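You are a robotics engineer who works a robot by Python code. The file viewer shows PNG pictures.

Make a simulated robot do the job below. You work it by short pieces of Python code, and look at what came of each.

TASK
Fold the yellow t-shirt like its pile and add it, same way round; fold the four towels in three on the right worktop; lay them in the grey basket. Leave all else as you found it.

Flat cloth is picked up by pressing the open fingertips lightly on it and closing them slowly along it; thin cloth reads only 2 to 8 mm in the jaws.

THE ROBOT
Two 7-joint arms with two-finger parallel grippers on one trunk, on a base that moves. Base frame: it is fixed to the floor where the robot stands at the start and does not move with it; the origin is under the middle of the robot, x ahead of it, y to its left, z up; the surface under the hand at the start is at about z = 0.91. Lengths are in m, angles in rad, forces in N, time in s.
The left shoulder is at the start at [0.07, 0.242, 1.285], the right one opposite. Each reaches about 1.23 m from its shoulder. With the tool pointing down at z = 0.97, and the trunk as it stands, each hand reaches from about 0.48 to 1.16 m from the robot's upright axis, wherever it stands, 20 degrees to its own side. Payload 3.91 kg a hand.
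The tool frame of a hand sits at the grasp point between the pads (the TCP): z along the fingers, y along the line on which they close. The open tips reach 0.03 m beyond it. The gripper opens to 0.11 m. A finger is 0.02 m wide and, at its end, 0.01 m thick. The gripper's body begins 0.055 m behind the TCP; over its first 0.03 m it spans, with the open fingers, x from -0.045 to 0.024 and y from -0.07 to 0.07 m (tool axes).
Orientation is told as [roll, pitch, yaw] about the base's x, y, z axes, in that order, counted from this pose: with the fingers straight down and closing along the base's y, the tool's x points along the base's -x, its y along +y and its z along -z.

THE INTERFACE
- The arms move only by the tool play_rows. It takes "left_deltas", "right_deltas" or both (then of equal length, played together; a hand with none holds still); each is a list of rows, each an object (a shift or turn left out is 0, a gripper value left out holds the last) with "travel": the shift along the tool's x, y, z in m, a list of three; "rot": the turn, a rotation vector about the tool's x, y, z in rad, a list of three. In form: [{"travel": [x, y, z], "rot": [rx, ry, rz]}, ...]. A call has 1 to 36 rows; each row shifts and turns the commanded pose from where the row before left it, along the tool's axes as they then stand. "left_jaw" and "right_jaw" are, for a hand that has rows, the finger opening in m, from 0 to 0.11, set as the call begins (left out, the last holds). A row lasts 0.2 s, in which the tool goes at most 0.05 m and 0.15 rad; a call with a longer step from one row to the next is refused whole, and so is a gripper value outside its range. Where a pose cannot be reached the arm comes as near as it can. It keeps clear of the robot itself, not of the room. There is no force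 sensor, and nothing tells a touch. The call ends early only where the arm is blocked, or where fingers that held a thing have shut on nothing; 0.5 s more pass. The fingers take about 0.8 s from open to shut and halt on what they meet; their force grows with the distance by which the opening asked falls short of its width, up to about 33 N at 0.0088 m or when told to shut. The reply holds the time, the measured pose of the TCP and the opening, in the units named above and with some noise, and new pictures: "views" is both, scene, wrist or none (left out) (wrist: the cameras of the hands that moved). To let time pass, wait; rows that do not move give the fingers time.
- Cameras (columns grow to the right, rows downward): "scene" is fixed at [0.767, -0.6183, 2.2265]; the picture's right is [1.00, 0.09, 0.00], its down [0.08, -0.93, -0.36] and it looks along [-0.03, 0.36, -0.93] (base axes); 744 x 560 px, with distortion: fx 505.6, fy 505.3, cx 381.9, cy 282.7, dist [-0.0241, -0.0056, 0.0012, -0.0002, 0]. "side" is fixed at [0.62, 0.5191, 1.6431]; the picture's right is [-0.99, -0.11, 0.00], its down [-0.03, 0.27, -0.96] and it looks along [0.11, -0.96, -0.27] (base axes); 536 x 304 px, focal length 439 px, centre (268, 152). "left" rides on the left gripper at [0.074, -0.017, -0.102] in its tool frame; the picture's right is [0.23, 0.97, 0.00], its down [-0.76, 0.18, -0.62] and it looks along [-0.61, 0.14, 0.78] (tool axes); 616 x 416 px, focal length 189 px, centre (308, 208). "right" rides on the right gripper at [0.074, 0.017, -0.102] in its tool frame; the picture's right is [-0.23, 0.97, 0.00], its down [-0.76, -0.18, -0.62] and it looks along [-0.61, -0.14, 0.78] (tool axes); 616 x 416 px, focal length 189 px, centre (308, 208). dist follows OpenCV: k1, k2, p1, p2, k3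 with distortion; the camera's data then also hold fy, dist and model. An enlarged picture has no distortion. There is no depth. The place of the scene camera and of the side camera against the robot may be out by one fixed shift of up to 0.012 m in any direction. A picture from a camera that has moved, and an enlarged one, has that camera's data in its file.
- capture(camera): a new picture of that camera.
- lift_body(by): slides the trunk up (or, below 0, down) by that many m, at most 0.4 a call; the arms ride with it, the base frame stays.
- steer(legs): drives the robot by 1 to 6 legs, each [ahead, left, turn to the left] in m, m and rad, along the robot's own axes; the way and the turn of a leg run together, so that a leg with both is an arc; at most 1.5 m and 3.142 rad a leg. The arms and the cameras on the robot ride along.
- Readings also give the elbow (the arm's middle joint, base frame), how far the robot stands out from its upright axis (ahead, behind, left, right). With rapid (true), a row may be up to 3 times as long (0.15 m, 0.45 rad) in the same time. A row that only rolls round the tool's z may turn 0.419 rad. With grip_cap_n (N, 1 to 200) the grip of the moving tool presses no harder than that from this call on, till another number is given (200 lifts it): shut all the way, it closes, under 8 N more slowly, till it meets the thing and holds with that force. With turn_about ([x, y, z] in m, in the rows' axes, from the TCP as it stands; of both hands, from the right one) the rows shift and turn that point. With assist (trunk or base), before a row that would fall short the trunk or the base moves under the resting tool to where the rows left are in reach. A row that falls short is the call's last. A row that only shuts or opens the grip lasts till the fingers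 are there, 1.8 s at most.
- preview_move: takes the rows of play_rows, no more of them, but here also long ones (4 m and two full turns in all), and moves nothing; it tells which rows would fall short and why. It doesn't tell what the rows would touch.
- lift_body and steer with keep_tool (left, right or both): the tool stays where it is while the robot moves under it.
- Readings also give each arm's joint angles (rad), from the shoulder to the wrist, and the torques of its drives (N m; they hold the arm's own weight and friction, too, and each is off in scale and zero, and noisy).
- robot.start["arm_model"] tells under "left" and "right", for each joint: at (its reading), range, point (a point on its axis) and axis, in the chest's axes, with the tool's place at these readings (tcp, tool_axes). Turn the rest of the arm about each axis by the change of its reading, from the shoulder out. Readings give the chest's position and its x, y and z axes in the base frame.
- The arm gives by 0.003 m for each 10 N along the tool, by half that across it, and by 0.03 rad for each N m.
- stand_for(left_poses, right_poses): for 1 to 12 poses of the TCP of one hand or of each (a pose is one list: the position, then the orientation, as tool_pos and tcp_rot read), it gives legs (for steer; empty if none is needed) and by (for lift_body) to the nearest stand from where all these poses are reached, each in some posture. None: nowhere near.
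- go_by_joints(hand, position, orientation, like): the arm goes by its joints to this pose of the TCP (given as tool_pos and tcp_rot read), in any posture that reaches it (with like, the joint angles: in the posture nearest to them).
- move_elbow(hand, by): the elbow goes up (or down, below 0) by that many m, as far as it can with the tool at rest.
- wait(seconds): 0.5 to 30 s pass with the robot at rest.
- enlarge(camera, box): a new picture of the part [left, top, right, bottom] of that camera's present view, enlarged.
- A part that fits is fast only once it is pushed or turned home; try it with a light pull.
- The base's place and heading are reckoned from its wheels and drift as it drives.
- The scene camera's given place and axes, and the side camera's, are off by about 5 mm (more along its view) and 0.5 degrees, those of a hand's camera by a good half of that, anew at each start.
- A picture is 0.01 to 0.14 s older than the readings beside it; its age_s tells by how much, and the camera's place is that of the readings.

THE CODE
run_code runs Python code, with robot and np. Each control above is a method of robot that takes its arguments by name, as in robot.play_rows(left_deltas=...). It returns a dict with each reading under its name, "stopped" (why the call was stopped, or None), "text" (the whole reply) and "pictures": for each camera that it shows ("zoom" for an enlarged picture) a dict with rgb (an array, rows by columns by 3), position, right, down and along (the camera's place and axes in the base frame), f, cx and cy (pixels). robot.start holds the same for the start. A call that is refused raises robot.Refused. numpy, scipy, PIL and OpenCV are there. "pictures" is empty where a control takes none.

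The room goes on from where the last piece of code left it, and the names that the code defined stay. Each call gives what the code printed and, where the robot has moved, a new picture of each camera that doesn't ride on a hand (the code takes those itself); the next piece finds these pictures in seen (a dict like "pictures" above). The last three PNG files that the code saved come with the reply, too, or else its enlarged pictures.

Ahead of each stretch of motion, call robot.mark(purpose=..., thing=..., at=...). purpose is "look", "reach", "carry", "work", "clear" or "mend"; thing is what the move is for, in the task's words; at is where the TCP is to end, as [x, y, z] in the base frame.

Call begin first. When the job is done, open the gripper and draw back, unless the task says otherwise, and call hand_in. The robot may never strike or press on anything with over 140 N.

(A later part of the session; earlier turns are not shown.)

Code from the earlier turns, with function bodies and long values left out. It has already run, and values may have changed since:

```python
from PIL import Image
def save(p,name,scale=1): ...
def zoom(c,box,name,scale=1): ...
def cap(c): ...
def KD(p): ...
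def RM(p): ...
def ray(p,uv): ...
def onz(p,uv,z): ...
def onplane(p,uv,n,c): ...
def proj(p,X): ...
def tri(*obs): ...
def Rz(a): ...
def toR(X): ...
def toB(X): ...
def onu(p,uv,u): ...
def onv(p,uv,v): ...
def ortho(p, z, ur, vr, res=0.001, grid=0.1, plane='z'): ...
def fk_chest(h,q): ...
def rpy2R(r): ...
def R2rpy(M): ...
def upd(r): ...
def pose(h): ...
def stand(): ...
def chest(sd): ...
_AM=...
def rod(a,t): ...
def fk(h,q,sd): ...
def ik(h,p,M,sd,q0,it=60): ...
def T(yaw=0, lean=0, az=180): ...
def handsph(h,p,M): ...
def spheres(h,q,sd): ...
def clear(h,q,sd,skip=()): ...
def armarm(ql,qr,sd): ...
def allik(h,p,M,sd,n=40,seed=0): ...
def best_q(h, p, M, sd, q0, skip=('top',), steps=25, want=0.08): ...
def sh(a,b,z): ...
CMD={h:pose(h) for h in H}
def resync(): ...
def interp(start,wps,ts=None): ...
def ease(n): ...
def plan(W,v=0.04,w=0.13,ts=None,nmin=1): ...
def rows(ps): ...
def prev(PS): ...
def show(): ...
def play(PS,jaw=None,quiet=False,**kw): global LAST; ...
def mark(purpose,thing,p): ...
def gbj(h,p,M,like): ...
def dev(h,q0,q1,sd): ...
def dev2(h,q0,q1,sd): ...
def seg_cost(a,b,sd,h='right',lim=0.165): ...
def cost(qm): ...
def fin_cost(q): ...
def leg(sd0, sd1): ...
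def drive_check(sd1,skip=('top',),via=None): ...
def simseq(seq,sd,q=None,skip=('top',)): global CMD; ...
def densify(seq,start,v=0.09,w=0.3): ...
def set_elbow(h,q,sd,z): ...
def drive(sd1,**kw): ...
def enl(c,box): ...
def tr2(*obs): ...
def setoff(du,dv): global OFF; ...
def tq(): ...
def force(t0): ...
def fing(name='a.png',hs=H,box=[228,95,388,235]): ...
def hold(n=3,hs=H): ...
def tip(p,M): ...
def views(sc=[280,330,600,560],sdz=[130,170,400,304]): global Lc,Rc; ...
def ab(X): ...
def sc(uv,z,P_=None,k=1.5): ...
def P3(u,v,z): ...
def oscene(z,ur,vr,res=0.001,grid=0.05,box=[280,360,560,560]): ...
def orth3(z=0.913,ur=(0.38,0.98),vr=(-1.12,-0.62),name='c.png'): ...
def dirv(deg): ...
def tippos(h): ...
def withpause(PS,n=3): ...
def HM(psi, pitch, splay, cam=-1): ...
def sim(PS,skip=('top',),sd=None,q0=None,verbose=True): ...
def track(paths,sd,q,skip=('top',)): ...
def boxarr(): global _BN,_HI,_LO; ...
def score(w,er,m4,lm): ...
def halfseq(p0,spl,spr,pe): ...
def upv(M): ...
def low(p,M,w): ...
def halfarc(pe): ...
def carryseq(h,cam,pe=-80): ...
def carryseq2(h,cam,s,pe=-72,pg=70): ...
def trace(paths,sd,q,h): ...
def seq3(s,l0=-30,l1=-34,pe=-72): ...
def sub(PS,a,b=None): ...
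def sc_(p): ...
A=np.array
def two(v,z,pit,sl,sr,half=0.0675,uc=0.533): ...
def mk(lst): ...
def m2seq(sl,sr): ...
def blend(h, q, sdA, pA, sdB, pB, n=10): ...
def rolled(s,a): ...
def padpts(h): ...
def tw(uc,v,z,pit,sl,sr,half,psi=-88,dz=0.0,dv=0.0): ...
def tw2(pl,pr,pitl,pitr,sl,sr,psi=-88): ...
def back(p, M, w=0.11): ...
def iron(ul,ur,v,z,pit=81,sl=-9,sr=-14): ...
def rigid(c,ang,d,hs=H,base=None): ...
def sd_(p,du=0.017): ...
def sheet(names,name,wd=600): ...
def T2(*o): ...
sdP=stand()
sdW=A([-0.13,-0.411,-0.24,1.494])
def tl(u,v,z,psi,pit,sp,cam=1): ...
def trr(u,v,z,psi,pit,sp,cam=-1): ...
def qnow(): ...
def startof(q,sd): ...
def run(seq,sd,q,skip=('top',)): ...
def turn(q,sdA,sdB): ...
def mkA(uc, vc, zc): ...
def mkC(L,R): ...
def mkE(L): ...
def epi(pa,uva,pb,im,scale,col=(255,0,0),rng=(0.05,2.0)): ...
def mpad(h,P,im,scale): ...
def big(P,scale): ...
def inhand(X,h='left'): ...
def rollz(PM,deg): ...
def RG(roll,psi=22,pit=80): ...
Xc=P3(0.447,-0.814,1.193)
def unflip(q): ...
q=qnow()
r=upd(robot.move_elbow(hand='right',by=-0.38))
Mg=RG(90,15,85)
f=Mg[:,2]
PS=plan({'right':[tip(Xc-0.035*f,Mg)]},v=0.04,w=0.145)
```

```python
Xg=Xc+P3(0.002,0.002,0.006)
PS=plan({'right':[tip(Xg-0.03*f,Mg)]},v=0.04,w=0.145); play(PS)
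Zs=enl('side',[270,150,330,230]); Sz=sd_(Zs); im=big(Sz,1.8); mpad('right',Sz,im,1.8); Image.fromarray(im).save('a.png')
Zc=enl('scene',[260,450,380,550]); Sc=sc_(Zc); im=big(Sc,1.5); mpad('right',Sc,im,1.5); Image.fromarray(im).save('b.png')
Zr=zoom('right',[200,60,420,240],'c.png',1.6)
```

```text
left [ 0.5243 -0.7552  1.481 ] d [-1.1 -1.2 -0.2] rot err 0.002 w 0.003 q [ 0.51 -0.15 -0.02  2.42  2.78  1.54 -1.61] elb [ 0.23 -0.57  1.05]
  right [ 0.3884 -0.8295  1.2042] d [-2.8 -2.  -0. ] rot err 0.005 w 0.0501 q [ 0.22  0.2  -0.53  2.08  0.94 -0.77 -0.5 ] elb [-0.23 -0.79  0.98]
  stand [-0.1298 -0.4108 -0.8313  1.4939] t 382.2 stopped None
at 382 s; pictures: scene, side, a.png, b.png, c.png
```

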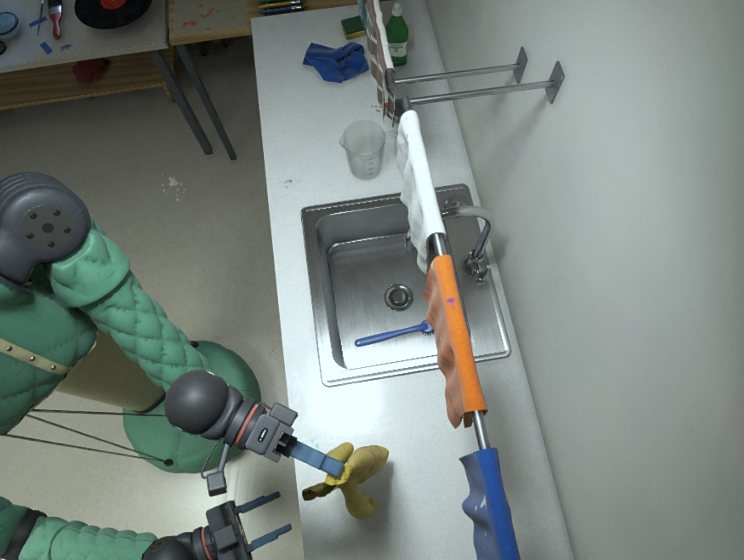

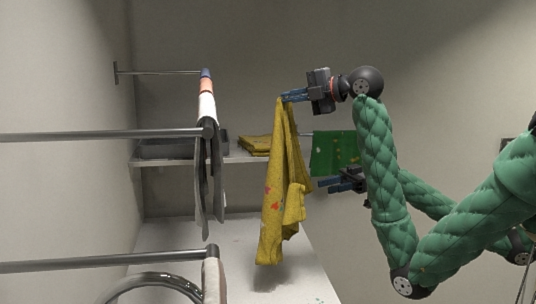

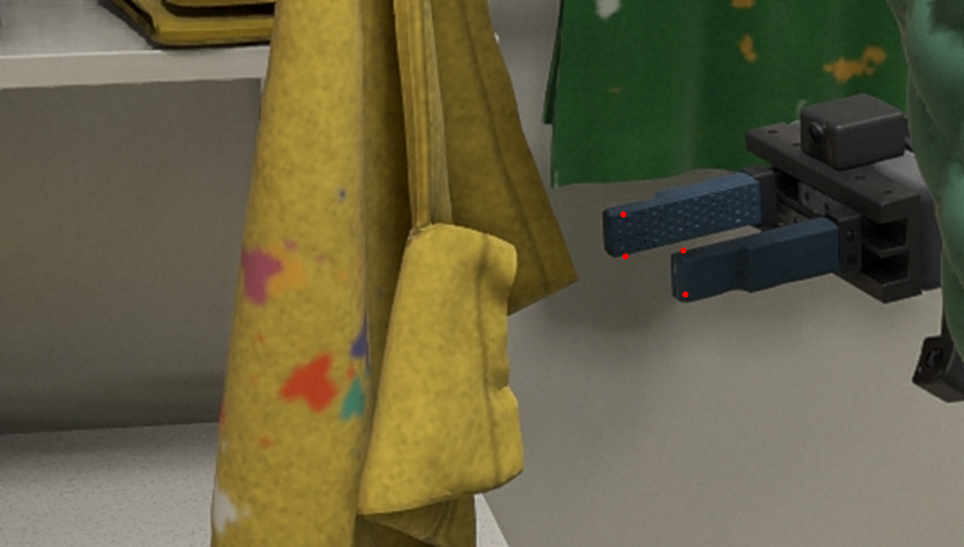

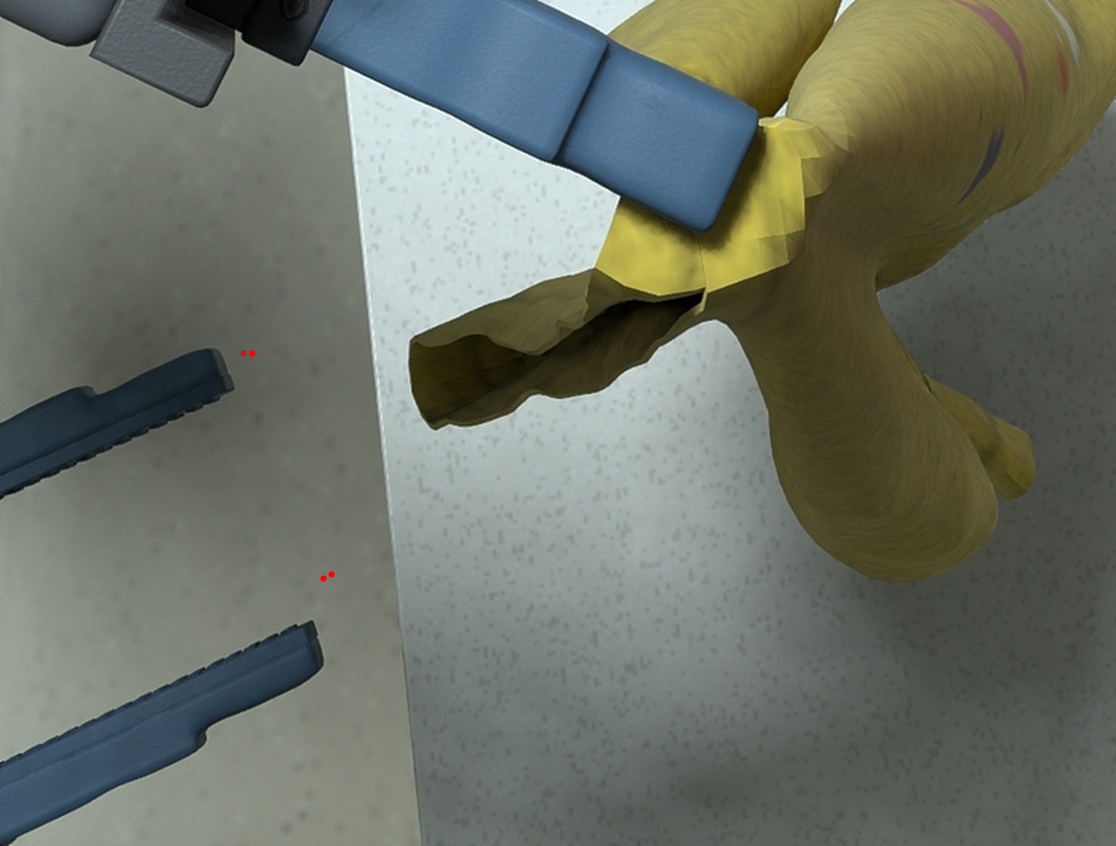

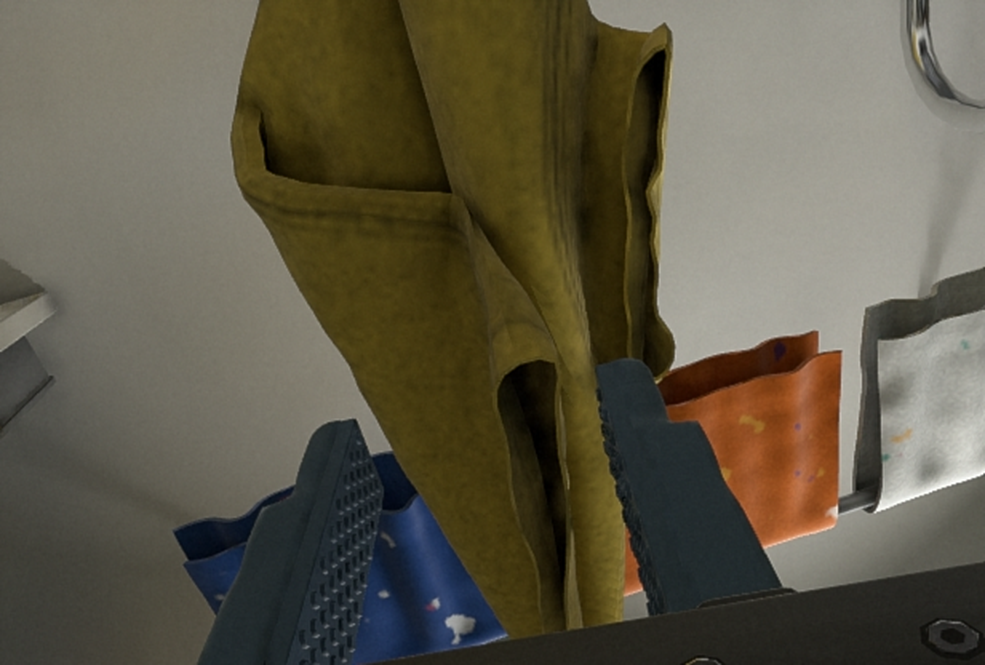

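```python
p,M=CMD['right']; lft=dirv(15+90)
W={'right':[(p+0.025*f+0.010*lft,M),(p+0.061*f+0.012*lft+P3(0,0,0.001),M)]}
mark('mend','yellow t-shirt: take its other hem corner',W['right'][-1][0])
play(plan(W,v=0.025),quiet=True)
play(hold(1,['right']),jaw=0.0,grip_cap_n=25)
Zs=zoom('side',[270,150,330,230],'a.png',1.5); Zr=zoom('right',[200,60,420,240],'c.png',1.4)
# near-singular poses for the left wrist
for t in ((0.47,-0.72,1.38),(0.50,-0.74,1.42),(0.42,-0.70,1.36),(0.55,-0.77,1.475)):
  for psi in (-40,-33,-25):
    q=qnow()['left']; out=[]
    for pit in (90,105,120,130,140):
        q,e=ik('left',*tl(*t,psi,pit,0,-1),sdP,q); out.append((pit,round(q[4],2),round(q[5],2),round(q[1],2)))
    print(t,psi,[tuple(float(x) for x in o) for o in out])
```

```text
left [ 0.5247 -0.7547  1.4809] d [-0.7 -0.7 -0.3] rot err 0.002 w 0.003 q [ 0.51 -0.15 -0.02  2.42  2.78  1.54 -1.61] elb [ 0.23 -0.57  1.05]
  right [ 0.4442 -0.8021  1.2004] d [-2.7 -1.9  0.5] rot err 0.009 w 0.0025 q [ 0.26  0.1  -0.58  2.    0.86 -0.76 -0.49] elb [-0.18 -0.78  0.98]
  stand [-0.1298 -0.4108 -0.8313  1.4941] t 385.6 stopped None
(0.47, -0.72, 1.38) -40 [(90.0, 2.78, 0.87, -0.11), (105.0, 2.8, 0.47, -0.13), (120.0, 2.79, 0.22, -0.11), (130.0, 2.77, -0.04, -0.16), (140.0, 2.78, -0.29, -0.2)]
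(0.47, -0.72, 1.38) -33 [(90.0, 2.63, 0.79, -0.38), (105.0, 2.82, 0.41, -0.38), (120.0, 2.8, 0.17, -0.28), (130.0, 2.81, -0.08, -0.28), (140.0, 2.82, -0.31, -0.28)]
(0.47, -0.72, 1.38) -25 [(90.0, 2.35, 0.84, -0.38), (105.0, 2.37, 0.61, -0.26), (120.0, 2.19, 0.14, -0.37), (130.0, 1.26, 0.37, -0.06), (140.0, 1.04, 0.6, 0.16)]
(0.5, -0.74, 1.42) -40 [(90.0, 2.78, 1.19, 0.32), (105.0, 2.8, 0.66, -0.03), (120.0, 2.75, 0.35, -0.05), (130.0, 2.7, 0.07, -0.11), (140.0, 2.69, -0.2, -0.18)]
(0.5, -0.74, 1.42) -33 [(90.0, 2.7, 0.96, -0.36), (105.0, 2.79, 0.69, -0.26), (120.0, 2.77, 0.29, -0.24), (130.0, 2.76, 0.03, -0.25), (140.0, 2.77, -0.22, -0.26)]
(0.5, -0.74, 1.42) -25 [(90.0, 2.43, 1.02, -0.3), (105.0, 2.43, 0.72, -0.22), (120.0, 2.27, 0.3, -0.28), (130.0, 2.8, -0.03, -0.38), (140.0, 2.81, -0.26, -0.36)]
(0.42, -0.7, 1.36) -40 [(90.0, 2.72, 0.61, -0.33), (105.0, 2.8, 0.27, -0.26), (120.0, 2.81, 0.13, -0.18), (130.0, 2.81, -0.12, -0.2), (140.0, 2.82, -0.35, -0.22)]
(0.42, -0.7, 1.36) -33 [(90.0, 2.38, 0.66, -0.37), (105.0, 2.46, 0.26, -0.38), (120.0, 2.5, 0.09, -0.3), (130.0, 2.49, -0.19, -0.38), (140.0, 2.77, -0.39, -0.33)]
(0.42, -0.7, 1.36) -25 [(90.0, 2.1, 0.77, -0.37), (105.0, 1.96, 0.38, -0.38), (120.0, 1.53, 0.13, -0.37), (130.0, 1.14, 0.46, -0.02), (140.0, 0.97, 0.67, 0.17)]
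(0.55, -0.77, 1.475) -40 [(90.0, 2.78, 1.31, 0.14), (105.0, 2.82, 0.92, 0.21), (120.0, 2.63, 0.52, 0.13), (130.0, 2.5, 0.23, 0.02), (140.0, 2.42, -0.09, -0.14)]
(0.55, -0.77, 1.475) -33 [(90.0, 2.78, 1.24, -0.12), (105.0, 2.74, 0.86, -0.08), (120.0, 2.65, 0.45, -0.1), (130.0, 2.58, 0.17, -0.16), (140.0, 2.55, -0.11, -0.23)]
(0.55, -0.77, 1.475) -25 [(90.0, 2.56, 1.24, -0.15), (105.0, 2.48, 0.88, -0.1), (120.0, 2.3, 0.49, -0.12), (130.0, 2.11, 0.16, -0.25), (140.0, 1.26, 0.37, 0.04)]
at 386 s; pictures: scene, side, a.png, c.png
```

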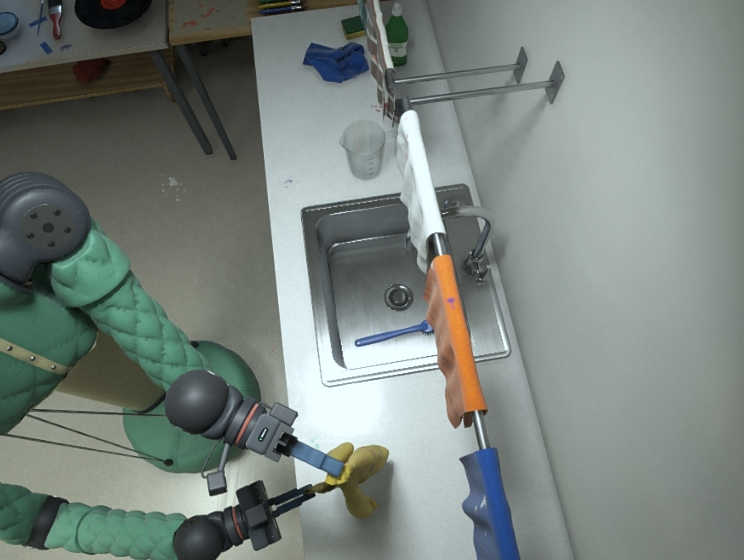

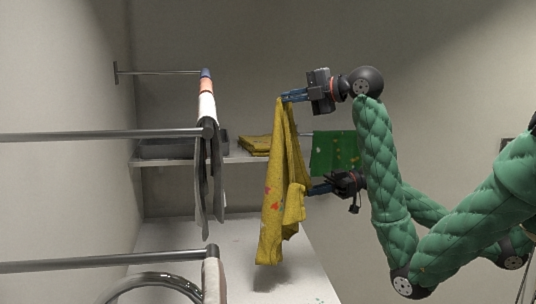

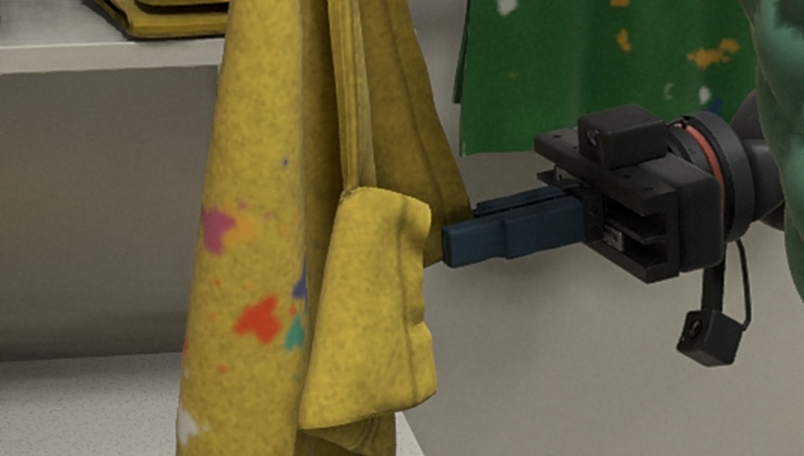

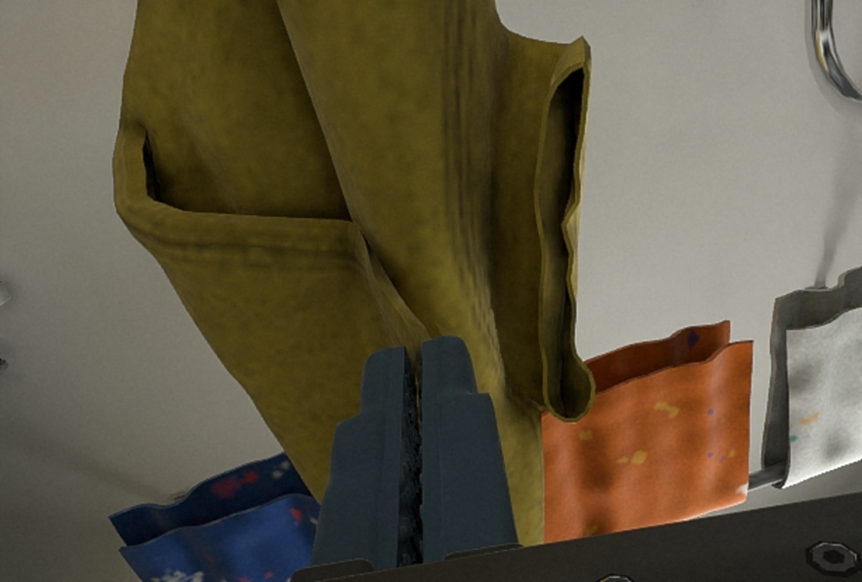

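```python
Wl=[tl(0.53,-0.755,1.455,-37,100,0,-1),tl(0.50,-0.73,1.42,-40,122,0,-1)]
Wr=[tip(P3(0.47,-0.86,1.30),HM(5,85,-4,-1)@Rz(np.radians(45))),trr(0.47,-0.90,1.39,-5,85,-8)]
PS=plan({'left':Wl,'right':Wr},v=0.04,w=0.145); q=sim(PS); prev(PS)
print([round(float(np.linalg.norm(a[0]+0.03*a[1][:,2]-b[0]-0.03*b[1][:,2])),3) for a,b in zip(PS['left'],PS['right'])])
for tgt in (tl(0.50,-0.72,1.42,-35,110,0,-1),tl(0.50,-0.70,1.41,-30,100,0,-1)):
    q1,e=ik('left',*tgt,sdP,unflip(q['left'])); 
    tr=[fk('left',q['left']+(q1-q['left'])*s,sdP) for s in np.linspace(0,1,9)]
    print(q1.round(2),e,[(t[0]+0.03*t[1][:,2]).round(3).tolist() for t in tr])
```

```text
sim left n 13 err 0.000 [ 0.01 -0.03 -0.03  2.42  2.72  0.3  -1.29] elb [ 0.12 -0.35  0.95] (0.03, 'q5', 4) [('top*', (0.113, 5)), ('orange', (0.195, 0)), ('blue', (0.209, 0))]
 sim right n 13 err 0.000 [ 0.75  0.41 -0.78  2.1   0.54 -0.75 -1.19] elb [-0.15 -1.03  1.14] (0.41, 'q4', 12) [('pile', (0.141, 9)), ('shelf', (0.156, 9)), ('top*', (0.2, 0))]
 arms 0.101
 preview: every row is in reach
[0.288, 0.279, 0.263, 0.246, 0.229, 0.215, 0.201, 0.19, 0.181, 0.175, 0.172, 0.172, 0.174, 0.175]
[ 0.15  0.42 -0.33  2.42 -0.87 -0.89  2.49] 0.03339304254865897 [[0.5, -0.73, 1.423], [0.472, -0.724, 1.463], [0.429, -0.74, 1.485], [0.39, -0.77, 1.479], [0.375, -0.803, 1.449], [0.39, -0.825, 1.411], [0.431, -0.823, 1.384], [0.481, -0.794, 1.382], [0.517, -0.741, 1.409]]
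[ 0.25  0.5  -0.44  2.42 -0.81 -1.21  2.48] 0.05906620587112392 [[0.5, -0.73, 1.423], [0.459, -0.731, 1.474], [0.401, -0.755, 1.496], [0.352, -0.794, 1.481], [0.335, -0.832, 1.436], [0.361, -0.854, 1.386], [0.419, -0.847, 1.353], [0.485, -0.808, 1.356], [0.529, -0.74, 1.393]]
at 386 s; pictures: scene, side
```

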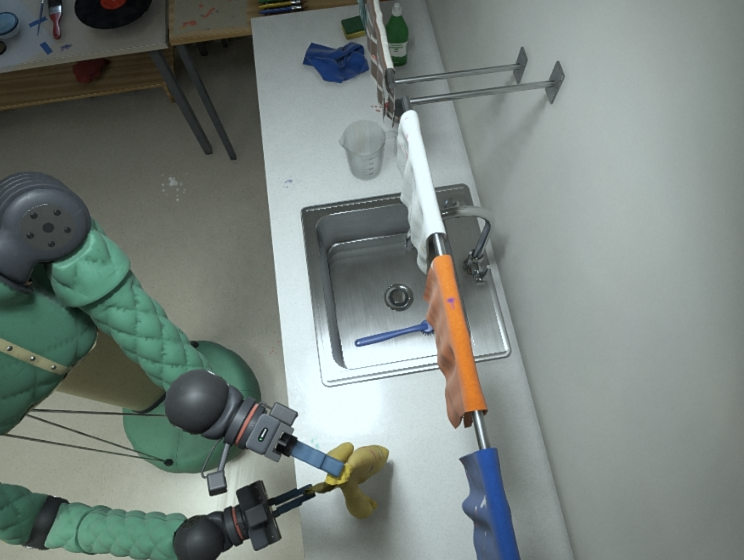

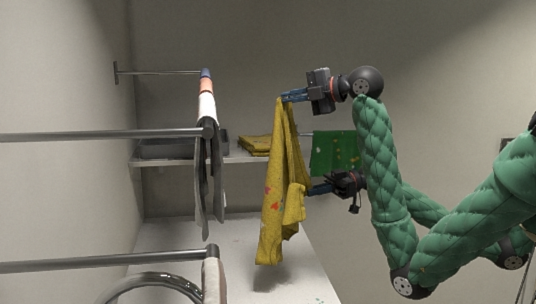

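```python
Wl=[tl(0.545,-0.765,1.455,-37,102,0,-1),tl(0.53,-0.75,1.42,-39,126,0,-1)]
Wr=[tip(P3(0.48,-0.87,1.30),HM(5,85,-4,-1)@Rz(np.radians(45))),trr(0.49,-0.93,1.39,-5,85,-8)]
PS=plan({'left':Wl,'right':Wr},v=0.04,w=0.145); q=sim(PS)
mark('mend','yellow t-shirt: spread it by its hem corners',Wr[-1][0])
play(PS)
q=qnow()
for tgt in (tl(0.53,-0.75,1.42,-39,126,0,-1),tl(0.53,-0.745,1.42,-37,118,0,-1),tl(0.53,-0.74,1.42,-35,110,0,-1)):
    q1,e=ik('left',*tgt,sdP,unflip(q['left']),200); 
    tr=[fk('left',q['left']+(q1-q['left'])*s,sdP) for s in np.linspace(0,1,7)]
    print(q1.round(2),round(e,4),[(t[0]+0.03*t[1][:,2]).round(3).tolist() for t in tr])
```

```text
sim left n 13 err 0.000 [ 0.06 -0.07  0.01  2.32  2.7   0.18 -1.28] elb [ 0.12 -0.38  0.96] (0.02, 'q5', 4) [('top*', (0.111, 5)), ('orange', (0.18, 13)), ('blue', (0.196, 13))]
 sim right n 13 err 0.000 [ 0.78  0.42 -0.78  2.03  0.6  -0.71 -1.23] elb [-0.15 -1.04  1.15] (0.47, 'q4', 7) [('pile', (0.117, 10)), ('shelf', (0.136, 9)), ('top*', (0.2, 0))]
 arms 0.101
  left [ 0.5096 -0.737   1.4035] d [-1.5 -2.3  1.1] rot err 0.003 w 0.003 q [ 0.07  0.03 -0.04  2.32  2.37  0.25 -0.91] elb [ 0.15 -0.35  0.96]
  right [ 0.4572 -0.9344  1.3929] d [-3.  -2.8  0.3] rot err 0.007 w 0.0025 q [ 0.78  0.42 -0.78  2.03  0.6  -0.72 -1.23] elb [-0.15 -1.04  1.16]
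  stand [-0.1298 -0.4108 -0.8313  1.4939] t 389.7 stopped None
[ 0.06  0.01 -0.04  2.32 -0.78 -0.23  2.24] 0.0001 [[0.533, -0.748, 1.425], [0.519, -0.736, 1.446], [0.5, -0.741, 1.456], [0.489, -0.754, 1.453], [0.493, -0.767, 1.44], [0.509, -0.767, 1.426], [0.53, -0.75, 1.42]]
[ 0.08  0.12 -0.11  2.38 -0.7  -0.5   2.19] 0.0 [[0.533, -0.748, 1.425], [0.504, -0.742, 1.456], [0.473, -0.756, 1.466], [0.459, -0.778, 1.455], [0.469, -0.791, 1.434], [0.498, -0.782, 1.418], [0.53, -0.745, 1.42]]
[ 0.12  0.18 -0.15  2.43 -0.61 -0.74  2.12] 0.0 [[0.533, -0.748, 1.425], [0.492, -0.746, 1.465], [0.45, -0.766, 1.476], [0.432, -0.793, 1.46], [0.447, -0.808, 1.432], [0.488, -0.792, 1.414], [0.53, -0.74, 1.42]]
at 390 s; pictures: scene, side
```

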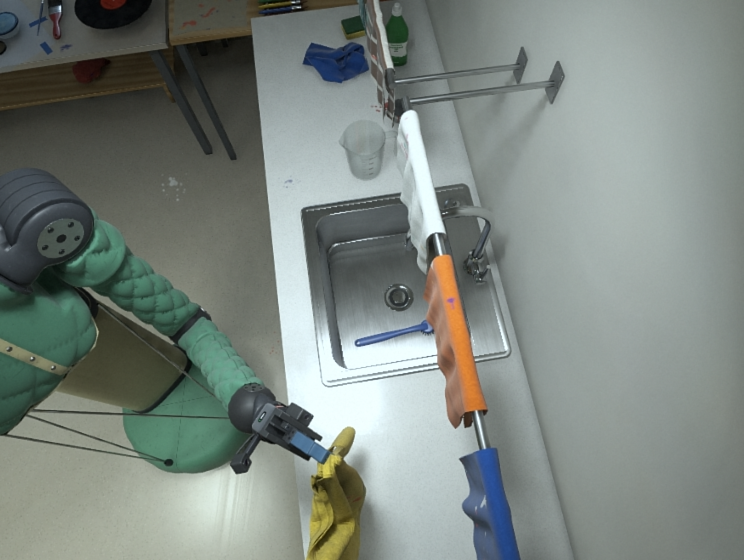

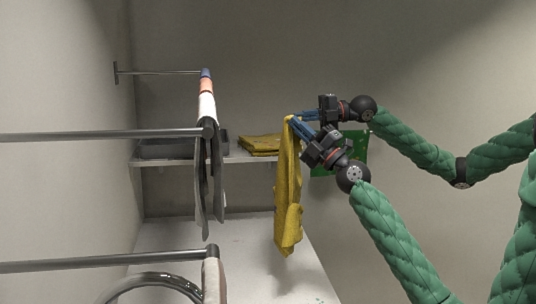

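```python
tgt=tl(0.53,-0.745,1.42,-37,118,0,-1); q1,e=ik('left',*tgt,sdP,unflip(q['left']),200)
print(min(armarm(q['left']+(q1-q['left'])*s,q['right'],sdP) for s in np.linspace(0,1,15)))
gbj('left',*tgt,q1)
q=qnow()
for sd in (sdW,A([-0.13,-0.411,-0.33,1.494])):
  for ze in (None,1.2,1.35):
    q2=turn(q,sdP,sd); qa=q2['left'].round(2),q2['right'].round(2)
    if ze: q2['left']=set_elbow('left',q2['left'],sd,ze)
    q2['right']=set_elbow('right',q2['right'],sd,1.05)
    seq=[('F',{'right':[trr(0.44,-0.95,1.36,0,75,-8)],'left':[tl(0.44,-0.65,1.36,0,75,5,-1)]}),
       ('G',{'right':[trr(0.47,-0.95,1.22,0,62,-8),trr(0.60,-0.95,1.04,0,40,-8),trr(0.80,-0.95,0.925,0,15,-8)],
             'left':[tl(0.47,-0.65,1.22,0,62,5,-1),tl(0.60,-0.65,1.04,0,40,5,-1),tl(0.80,-0.65,0.925,0,15,5,-1)]})]
    r2=run(seq,sd,q2); print(sd[2],ze,qa,'\n     ',r2[:4],r2[4]['left'].round(2),r2[4]['right'].round(2))
```

```text
0.12484249223005717
Traceback (most recent call last):
  File "code197", line 3, in <module>
    gbj('left',*tgt,q1)
    ~~~^^^^^^^^^^^^^^^^
  File "code17", line 6, in gbj
    r=upd(robot.go_by_joints(hand=h,position=[float(x) for x in toB(p)],orientation=[float(x) for x in R2rpy(RW@M)],like=[float(x) for x in like]))
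          ~~~~~~~~~~~~~~~~~~^^^^^^^^^^^^^^^^^^^^^^^^^^^^^^^^^^^^^^^^^^^^^^^^^^^^^^^^^^^^^^^^^^^^^^^^^^^^^^^^^^^^^^^^^^^^^^^^^^^^^^^^^^^^^^^^^^^^^^
Refused: it found no way there; nothing moved
at 392 s; pictures: scene, side
```

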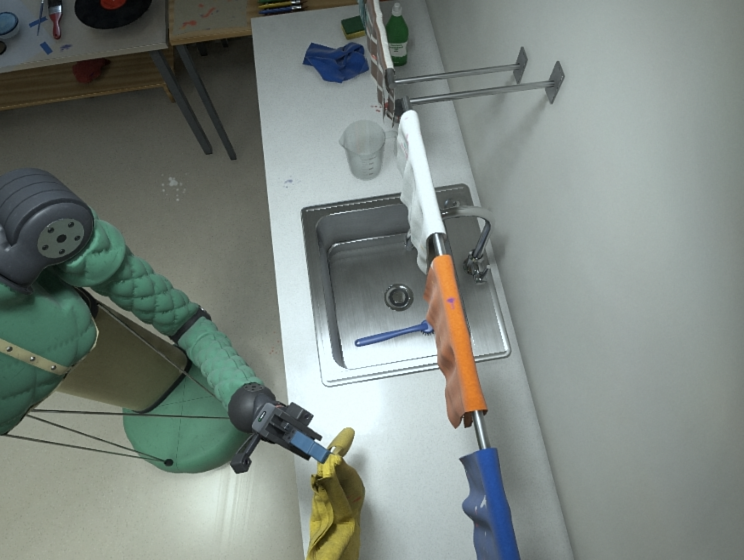

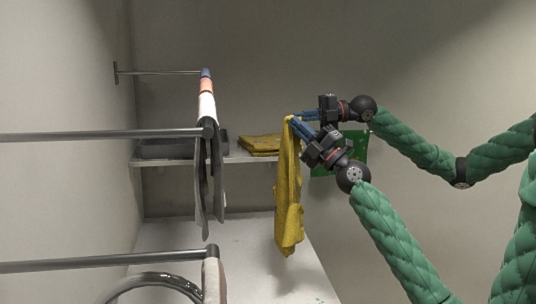

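```python
q=qnow(); done=False
for tgt in (tl(0.535,-0.75,1.42,-38,123,0,-1),tl(0.53,-0.75,1.42,-39,126,0,-1),tl(0.55,-0.76,1.42,-39,124,0,-1),tl(0.55,-0.74,1.41,-37,120,0,-1)):
    q1,e=ik('left',*tgt,sdP,unflip(q['left']),200); print(q1.round(2),e)
    try:
        gbj('left',*tgt,q1); done=True; break
    except robot.Refused as ex: print(ex)
```

```text
[ 0.07  0.06 -0.06  2.33 -0.75 -0.33  2.22] 7.415020916596283e-07
  left [ 0.5153 -0.7344  1.4037] d [0.2 0.1 0. ] rot err 0.003 w 0.0029 q [ 1.57  1.02 -2.03  2.34  2.24  1.73  0.29] elb [ 0.63 -0.23  1.48]
  right [ 0.4588 -0.9327  1.3923] d [-1.4 -1.1 -0.3] rot err 0.007 w 0.0025 q [ 0.78  0.42 -0.78  2.03  0.6  -0.72 -1.23] elb [-0.16 -1.03  1.16]
  stand [-0.1298 -0.4108 -0.8313  1.4949] t 398.7 stopped None
at 399 s; pictures: scene, side
```

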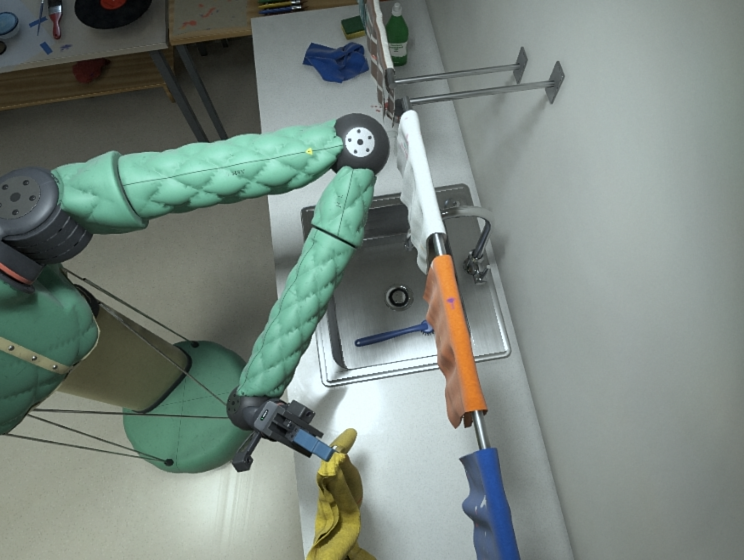

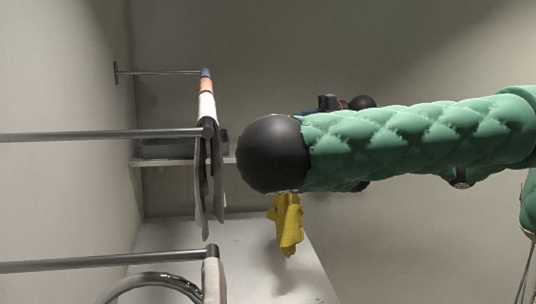

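```python
a=robot.start['pictures']['scene']['rgb'][60:300,330:520]; b=cap('scene')['rgb'][60:300,330:520]
Image.fromarray(np.hstack([a,b])).resize((1520,960),Image.LANCZOS).save('a.png')
q=qnow(); print(sorted(clear('left',q['left'],sdP).items(),key=lambda x:x[1])[:3])
qq=q['left']
for ze in (1.4,1.3,1.2,1.1,1.05,1.0,0.97,0.95):
    qq=set_elbow('left',qq,sdP,ze); print(ze,qq.round(2),fk('left',qq,sdP)[2][3].round(2),[(k,round(float(d),3)) for k,d in sorted(clear('left',qq,sdP).items(),key=lambda x:x[1])[:2]])
```

```text
[('white', np.float64(-0.0012082853928289672)), ('rail', np.float64(0.02365319438987476)), ('brkL', np.float64(0.0356007964171849))]
1.4 [ 1.26  1.06 -1.68  2.34  2.17  1.59  0.19] [ 0.63 -0.2   1.4 ] [('white', 0.015), ('rail2', 0.079)]
1.3 [ 0.84  1.04 -1.2   2.34  2.11  1.4   0.06] [ 0.59 -0.18  1.3 ] [('white', 0.066), ('rail2', 0.081)]
1.2 [ 0.5   0.92 -0.8   2.34  2.06  1.19 -0.06] [ 0.54 -0.17  1.2 ] [('jug', 0.124), ('rail2', 0.124)]
1.1 [ 0.28  0.72 -0.51  2.34  2.04  0.95 -0.2 ] [ 0.45 -0.18  1.1 ] [('jug', 0.104), ('top', 0.128)]
1.05 [ 0.19  0.58 -0.38  2.34  2.05  0.81 -0.29] [ 0.4  -0.2   1.05] [('top', 0.079), ('jug', 0.146)]
1.0 [ 0.12  0.39 -0.24  2.34  2.1   0.62 -0.45] [ 0.31 -0.24  1.  ] [('top', 0.054), ('orange', 0.178)]
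0.97 [ 0.09  0.24 -0.15  2.34  2.19  0.48 -0.62] [ 0.25 -0.28  0.97] [('top', 0.089), ('orange', 0.178)]
0.95 [ 0.07  0.03 -0.04  2.34  2.5   0.31 -1.04] [ 0.16 -0.35  0.96] [('top', 0.155), ('orange', 0.178)]
at 400 s; pictures: a.png
```

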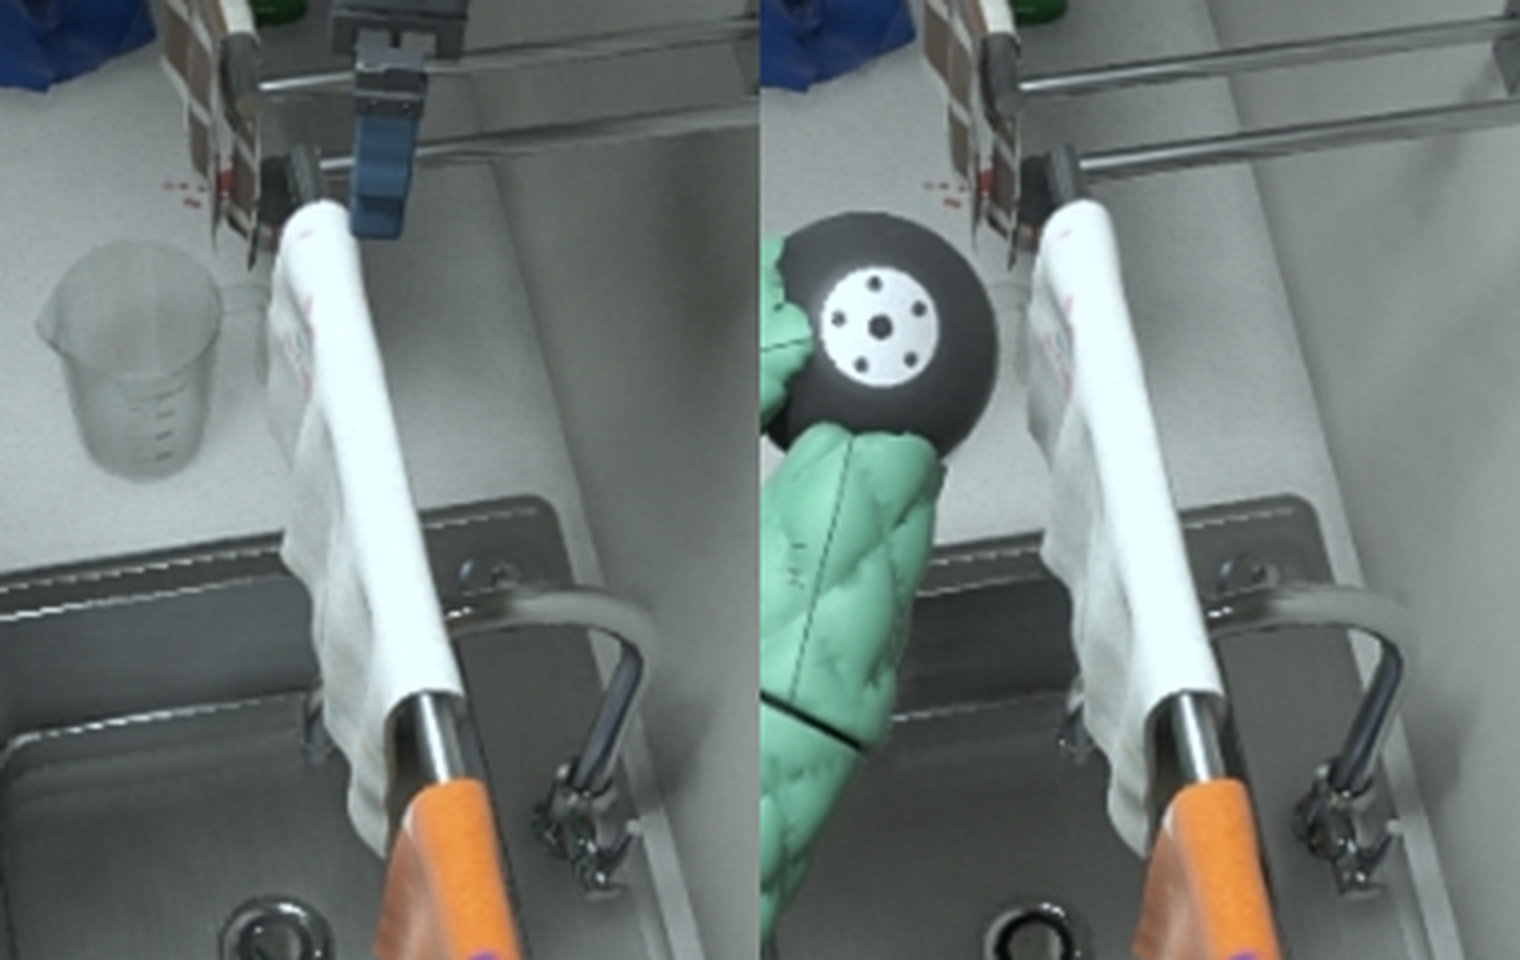

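```python
def runf(seq,sd,q,v=0.03,w=0.1):
    paths=densify(seq,startof(q,sd),v=v,w=w); return track(paths,sd,q),paths
res=[]
for ze in (1.05,0.99,0.96):
  q=qnow(); q['left']=set_elbow('left',q['left'],sdP,ze)
  for ps1,p1 in ((-35,140),(-30,146),(-40,146),(-25,140)):
    for ps2,p2 in ((-50,144),(-60,140),(-70,140)):
      for ps3 in (-45,-55,-65):
        seq=[('u',{'left':[tl(0.535,-0.75,1.42,ps1,p1,0,-1),tl(0.535,-0.75,1.42,ps2,p2,0,-1),tl(0.535,-0.75,1.42,ps3,118,0,-1),tl(0.535,-0.75,1.41,-45,103,0,-1)]})]
        r,_=runf(seq,sdP,q,w=0.14); res.append((ze,ps1,p1,ps2,p2,ps3,r[0],r[1],r[4]['left'].round(2)))
for x in res:
    if x[-1][5]<0: print(x)
```

```text
at 400 s; pictures: none, as the robot has not moved
```

```python
q=qnow(); q['left']=set_elbow('left',q['left'],sdP,0.99)
seq=[('u',{'left':[tl(0.535,-0.75,1.42,-30,150,0,-1),tl(0.535,-0.75,1.42,-60,150,0,-1),tl(0.535,-0.75,1.42,-65,118,0,-1),tl(0.535,-0.75,1.41,-45,103,0,-1)]})]
r,paths=runf(seq,sdP,q,w=0.12); trace(paths,sdP,q,'left')
print(_AM['left']['at'],_AM['left']['p'].round(3),_AM['left']['a'].round(2))
```

```text
0 [ 0.54 -0.75  1.42] [ 0.1   0.29 -0.19  2.31  1.99  0.5  -0.42] 0.000 [ 0.27 -0.27  0.98]
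1 [ 0.54 -0.75  1.42] [ 0.08  0.18 -0.14  2.27  1.68  0.37 -0.2 ] 0.000 [ 0.23 -0.3   0.97]
2 [ 0.54 -0.75  1.42] [ 0.09  0.2  -0.16  2.21  1.29  0.43  0.15] 0.000 [ 0.24 -0.3   0.97]
3 [ 0.54 -0.75  1.42] [ 0.13  0.29 -0.23  2.16  1.12  0.59  0.32] 0.000 [ 0.28 -0.28  0.98]
4 [ 0.54 -0.75  1.42] [ 0.16  0.35 -0.27  2.11  1.01  0.71  0.42] 0.000 [ 0.31 -0.27  1.  ]
5 [ 0.54 -0.75  1.42] [ 0.16  0.41 -0.29  2.11  1.03  0.7   0.52] 0.000 [ 0.33 -0.25  1.01]
6 [ 0.54 -0.75  1.42] [ 0.17  0.47 -0.31  2.12  1.04  0.7   0.63] 0.000 [ 0.36 -0.23  1.02]
7 [ 0.54 -0.75  1.42] [ 0.18  0.54 -0.34  2.12  1.05  0.71  0.75] 0.000 [ 0.38 -0.21  1.04]
8 [ 0.54 -0.75  1.42] [ 0.19  0.6  -0.37  2.11  1.05  0.72  0.88] 0.000 [ 0.4  -0.19  1.06]
9 [ 0.54 -0.75  1.42] [ 0.18  0.64 -0.36  2.14  1.1   0.66  0.9 ] 0.000 [ 0.41 -0.18  1.07]
10 [ 0.54 -0.75  1.42] [ 0.14  0.62 -0.3   2.19  1.23  0.52  0.81] 0.000 [ 0.4  -0.17  1.06]
11 [ 0.54 -0.75  1.42] [ 0.1   0.57 -0.21  2.24  1.42  0.33  0.63] 0.000 [ 0.37 -0.17  1.04]
12 [ 0.54 -0.75  1.42] [ 0.09  0.57 -0.17  2.29  1.91  0.25  0.18] 0.000 [ 0.37 -0.17  1.04]
13 [ 0.54 -0.75  1.42] [ 0.14  0.77 -0.28  2.33  2.18  0.42  0.06] 0.000 [ 0.44 -0.12  1.11]
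14 [ 0.54 -0.75  1.42] [ 0.19  0.87 -0.36  2.36  2.34  0.57 -0.05] 0.000 [ 0.47 -0.11  1.15]
15 [ 0.54 -0.75  1.42] [ 0.25  0.89 -0.44  2.4   2.45  0.74 -0.16] 0.000 [ 0.49 -0.11  1.16]
16 [ 0.54 -0.75  1.41] [ 0.3   0.89 -0.49  2.42  2.54  0.9  -0.27] 0.000 [ 0.5  -0.13  1.17]
17 [ 0.54 -0.75  1.41] [ 0.34  0.87 -0.52  2.44  2.59  1.01 -0.35] 0.000 [ 0.5  -0.15  1.16]
18 [ 0.54 -0.75  1.41] [ 0.36  0.85 -0.53  2.44  2.61  1.07 -0.39] 0.000 [ 0.5  -0.16  1.16]
[ 2.508   0.1187 -2.1649  1.079  -0.5892  1.7202 -2.3977] [[ 0.058  0.157  0.001]
 [ 0.058  0.244  0.001]
 [ 0.152  0.263  0.132]
 [ 0.391  0.278  0.428]
 [ 0.517  0.189  0.484]
 [ 0.763 -0.038  0.539]
 [ 0.764 -0.038  0.484]] [[ 0.   -1.    0.  ]
 [-0.81  0.    0.58]
 [-0.58 -0.12 -0.81]
 [ 0.63  0.56 -0.54]
 [-0.73  0.67 -0.16]
 [ 0.68  0.74  0.01]
 [-0.02  0.    1.  ]]
at 400 s; pictures: none, as the robot has not moved
```

```python
def elbow_path(h,q,sd,n=80,step=0.06):
    q=np.array(q,float); p,M,pts,axs=fk(h,q,sd); out=[]
    for i in range(n):
        pp,MM,pts,axs=fk(h,q,sd)
        J=np.vstack([np.cross(axs,pp-pts).T,axs.T]); nv=np.linalg.svd(J)[2][-1]
        g=(np.cross(axs[:3],pts[3]-pts[:3])[:,2])@nv[:3]
        if abs(g)<0.01: break
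        q,e=ik(h,p,M,sd,q-nv*np.sign(g)*step,10); out.append(q)
    return out
for tg in ((0.48,-0.76,1.44,-42,146),(0.48,-0.77,1.43,-45,142),(0.47,-0.77,1.42,-48,140)):
    q=qnow(); r,paths=runf([('u',{'left':[tl(*tg,0,-1)]})],sdP,q); print(tg,r[:4],r[4]['left'].round(2),fk('left',r[4]['left'],sdP)[2][3].round(2))
    ep=elbow_path('left',r[4]['left'],sdP)
    print('  min clear',min(min(clear('left',x,sdP).values()) for x in ep[5:]).round(3))
    for x in ep[-18::4]+[ep[-1]]: print('    ',x.round(2),fk('left',x,sdP)[2][3].round(3))
    q=dict(r[4]); q['left']=ep[-1]
    r,paths=runf([('u',{'left':[tl(0.50,-0.76,1.42,tg[3]+3,120,0,-1),tl(0.52,-0.75,1.40,tg[3]+8,100,0,-1)]})],sdP,q); print('  ->',r[:4],r[4]['left'].round(2))
```

```text
(0.48, -0.76, 1.44, -42, 146) ((-0.005, 'l white 3'), 0.0, 2.23, (0.14, 'l q6 5')) [ 1.54  0.9  -2.07  2.23  1.82  1.87  0.27] [ 0.65 -0.3   1.46]
  min clear 0.004
     [ 0.17  0.44 -0.39  2.23  1.25  0.67  0.31] [ 0.344 -0.243  1.014]
     [ 0.13  0.33 -0.3   2.23  1.13  0.55  0.4 ] [ 0.292 -0.266  0.989]
     [ 0.1   0.23 -0.23  2.23  0.99  0.46  0.51] [ 0.247 -0.29   0.974]
     [ 0.08  0.15 -0.18  2.23  0.83  0.39  0.64] [ 0.211 -0.312  0.965]
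     [ 0.07  0.08 -0.14  2.23  0.66  0.34  0.79] [ 0.183 -0.331  0.961]
     [ 0.07  0.07 -0.13  2.23  0.62  0.33  0.83] [ 0.176 -0.335  0.96 ]
  -> ((0.134, 'arms 0'), 0.0, 2.25, (-0.13, 'l q2 7')) [ 0.11 -0.38  0.06  2.45 -0.2  -0.73  1.3 ]
(0.48, -0.77, 1.43, -45, 142) ((-0.005, 'l white 3'), 0.0, 2.24, (0.18, 'l q4 0')) [ 1.53  0.9  -2.07  2.24  1.87  1.82  0.32] [ 0.65 -0.3   1.46]
  min clear 0.004
     [ 0.17  0.47 -0.41  2.24  1.36  0.65  0.27] [ 0.353 -0.234  1.019]
     [ 0.12  0.35 -0.32  2.24  1.26  0.52  0.33] [ 0.298 -0.258  0.992]
     [ 0.09  0.24 -0.24  2.24  1.12  0.41  0.43] [ 0.249 -0.283  0.974]
     [ 0.07  0.16 -0.19  2.24  0.97  0.33  0.55] [ 0.212 -0.305  0.965]
     [ 0.06  0.09 -0.15  2.24  0.8   0.28  0.7 ] [ 0.184 -0.323  0.961]
     [ 0.06  0.08 -0.14  2.24  0.76  0.27  0.74] [ 0.178 -0.327  0.96 ]
  -> ((0.138, 'arms 0'), 0.0, 2.26, (-0.12, 'l q2 3')) [ 0.11 -0.37  0.08  2.46 -0.09 -0.76  1.24]
(0.47, -0.77, 1.42, -48, 140) ((-0.004, 'l white 4'), 0.0, 2.26, (0.18, 'l q4 0')) [ 1.52  0.9  -2.08  2.26  1.88  1.79  0.35] [ 0.65 -0.3   1.46]
  min clear 0.005
     [ 0.14  0.45 -0.39  2.26  1.37  0.59  0.29] [ 0.335 -0.227  1.012]
     [ 0.09  0.33 -0.3   2.26  1.26  0.46  0.35] [ 0.28  -0.251  0.986]
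     [ 0.06  0.23 -0.23  2.26  1.12  0.36  0.46] [ 0.234 -0.275  0.971]
     [ 0.04  0.15 -0.19  2.26  0.96  0.28  0.59] [ 0.199 -0.296  0.963]
     [ 0.03  0.1  -0.15  2.26  0.8   0.24  0.74] [ 0.174 -0.312  0.959]
     [ 0.03  0.09 -0.15  2.26  0.75  0.23  0.78] [ 0.17  -0.315  0.959]
  -> ((0.15, 'arms 0'), 0.0, 2.28, (-0.11, 'l q2 8')) [ 0.12 -0.36  0.11  2.47  0.01 -0.79  1.19]
at 400 s; pictures: none, as the robot has not moved
```

```python
mark('mend','yellow t-shirt: bring the left wrist round for laying it out',CMD['left'][0])
r=upd(robot.move_elbow(hand='left',by=-0.37)); show()
PS=plan({'left':[tl(0.52,-0.77,1.425,-42,146,0,-1)]},v=0.04,w=0.14); q=sim(PS)
ep=elbow_path('left',q['left'],sdP); print(ep[-1].round(2),fk('left',ep[-1],sdP)[2][3].round(3),min(min(clear('left',x,sdP).values()) for x in ep).round(3))
play(PS)
```

```text
left [ 0.5147 -0.7343  1.4045] d [-0.5  0.2  0.8] rot err 0.003 w 0.0029 q [ 0.29  0.73 -0.53  2.34  2.04  0.97 -0.19] elb [ 0.45 -0.18  1.11]
  right [ 0.4582 -0.9326  1.3928] d [-2.  -1.1  0.2] rot err 0.007 w 0.0025 q [ 0.78  0.42 -0.78  2.03  0.6  -0.72 -1.23] elb [-0.16 -1.03  1.16]
  stand [-0.1298 -0.4108 -0.8313  1.494 ] t 403.8 stopped None
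 sim left n 3 err 0.000 [ 0.32  0.67 -0.58  2.15  1.39  0.92  0.32] elb [ 0.45 -0.21  1.09] (0.18, 'q4', 0) [('jug', (0.103, 0)), ('top*', (0.115, 2)), ('orange', (0.16, 3))]
 arms 0.098
[ 0.11  0.07 -0.09  2.15  0.51  0.35  0.98] [ 0.193 -0.347  0.963] 0.049
  left [ 0.5069 -0.7587  1.4001] d [-0.6  0.1 -0. ] rot err 0.005 w 0.0029 q [ 0.33  0.68 -0.59  2.16  1.41  0.94  0.31] elb [ 0.45 -0.21  1.1 ]
  right [ 0.4585 -0.932   1.3927] d [-1.6 -0.4  0.1] rot err 0.007 w 0.0025 q [ 0.78  0.42 -0.78  2.03  0.6  -0.72 -1.23] elb [-0.16 -1.03  1.16]
  stand [-0.1298 -0.4108 -0.8313  1.494 ] t 405.0 stopped None
at 405 s; pictures: scene, side
```

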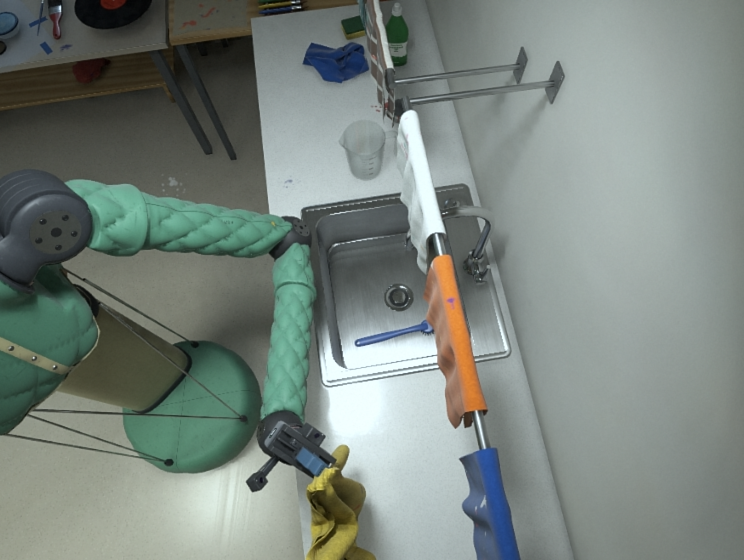

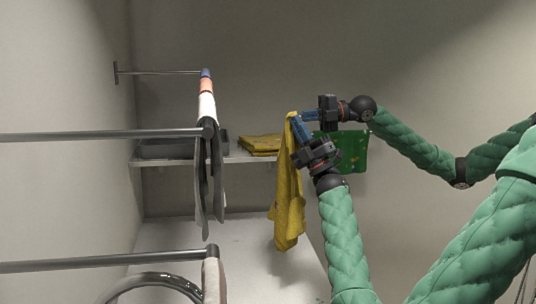

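```python
r=upd(robot.move_elbow(hand='left',by=-0.15)); show()
q=qnow()
for ps in ((-45,-45),(-50,-48),(-55,-52),(-60,-55)):
    r,paths=runf([('u',{'left':[tl(0.53,-0.77,1.415,ps[0],125,0,-1),tl(0.54,-0.76,1.40,ps[1],104,0,-1)]})],sdP,q,w=0.08); print(ps,r[:4],r[4]['left'].round(2))
    if ps[0]==-50: trace(paths,sdP,q,'left')
```

```text
left [ 0.506  -0.7599  1.4004] d [-1.5 -1.1  0.3] rot err 0.006 w 0.0029 q [ 0.12  0.17 -0.14  2.15  0.75  0.4   0.78] elb [ 0.22 -0.31  0.97]
  right [ 0.4571 -0.9338  1.3926] d [-3.  -2.2  0. ] rot err 0.007 w 0.0025 q [ 0.78  0.42 -0.78  2.03  0.6  -0.72 -1.23] elb [-0.15 -1.03  1.16]
  stand [-0.1298 -0.4108 -0.8313  1.4944] t 408.6 stopped None
(-45, -45) ((0.109, 'l top 0'), 0.0, 2.17, (-0.12, 'l q2 6')) [ 0.15 -0.36  0.2   2.41  0.28 -0.75  1.01]
(-50, -48) ((0.107, 'l top 0'), 0.0, 2.17, (-0.13, 'l q2 10')) [ 0.17 -0.38  0.24  2.41  0.39 -0.8   0.93]
0 [ 0.52 -0.77  1.43] [ 0.11  0.15 -0.12  2.17  0.77  0.34  0.77] 0.000 [ 0.22 -0.32  0.97]
1 [ 0.52 -0.77  1.43] [ 0.09  0.11 -0.09  2.2   0.8   0.24  0.75] 0.000 [ 0.2  -0.33  0.96]
2 [ 0.53 -0.77  1.42] [ 0.08  0.05 -0.04  2.23  0.84  0.11  0.72] 0.000 [ 0.18 -0.34  0.96]
3 [ 0.53 -0.77  1.42] [ 0.07 -0.03  0.01  2.26  0.85 -0.04  0.7 ] 0.000 [ 0.15 -0.37  0.96]
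4 [ 0.53 -0.77  1.42] [ 0.08 -0.11  0.07  2.28  0.83 -0.19  0.71] 0.000 [ 0.11 -0.4   0.96]
5 [ 0.53 -0.77  1.41] [ 0.09 -0.2   0.13  2.31  0.78 -0.34  0.72] 0.000 [ 0.08 -0.43  0.97]
6 [ 0.53 -0.77  1.41] [ 0.11 -0.29  0.18  2.34  0.69 -0.48  0.75] 0.000 [ 0.06 -0.47  0.98]
7 [ 0.54 -0.77  1.41] [ 0.13 -0.35  0.22  2.36  0.61 -0.6   0.78] 0.000 [ 0.04 -0.5   0.99]
8 [ 0.54 -0.76  1.4 ] [ 0.14 -0.34  0.21  2.39  0.47 -0.68  0.9 ] 0.000 [ 0.05 -0.5   0.99]
9 [ 0.54 -0.76  1.4 ] [ 0.16 -0.37  0.23  2.4   0.42 -0.76  0.92] 0.000 [ 0.04 -0.51  1.  ]
10 [ 0.54 -0.76  1.4 ] [ 0.17 -0.38  0.24  2.41  0.39 -0.8   0.93] 0.000 [ 0.04 -0.52  1.  ]
(-55, -52) ((0.104, 'l top 0'), 0.0, 2.17, (-0.07, 'l q2 11')) [ 0.17 -0.32  0.25  2.41  0.47 -0.84  0.95]
(-60, -55) ((0.102, 'l top 0'), 0.0, 2.17, (0.02, 'l q2 12')) [ 0.16 -0.23  0.22  2.41  0.5  -0.83  1.04]
at 409 s; pictures: scene, side
```

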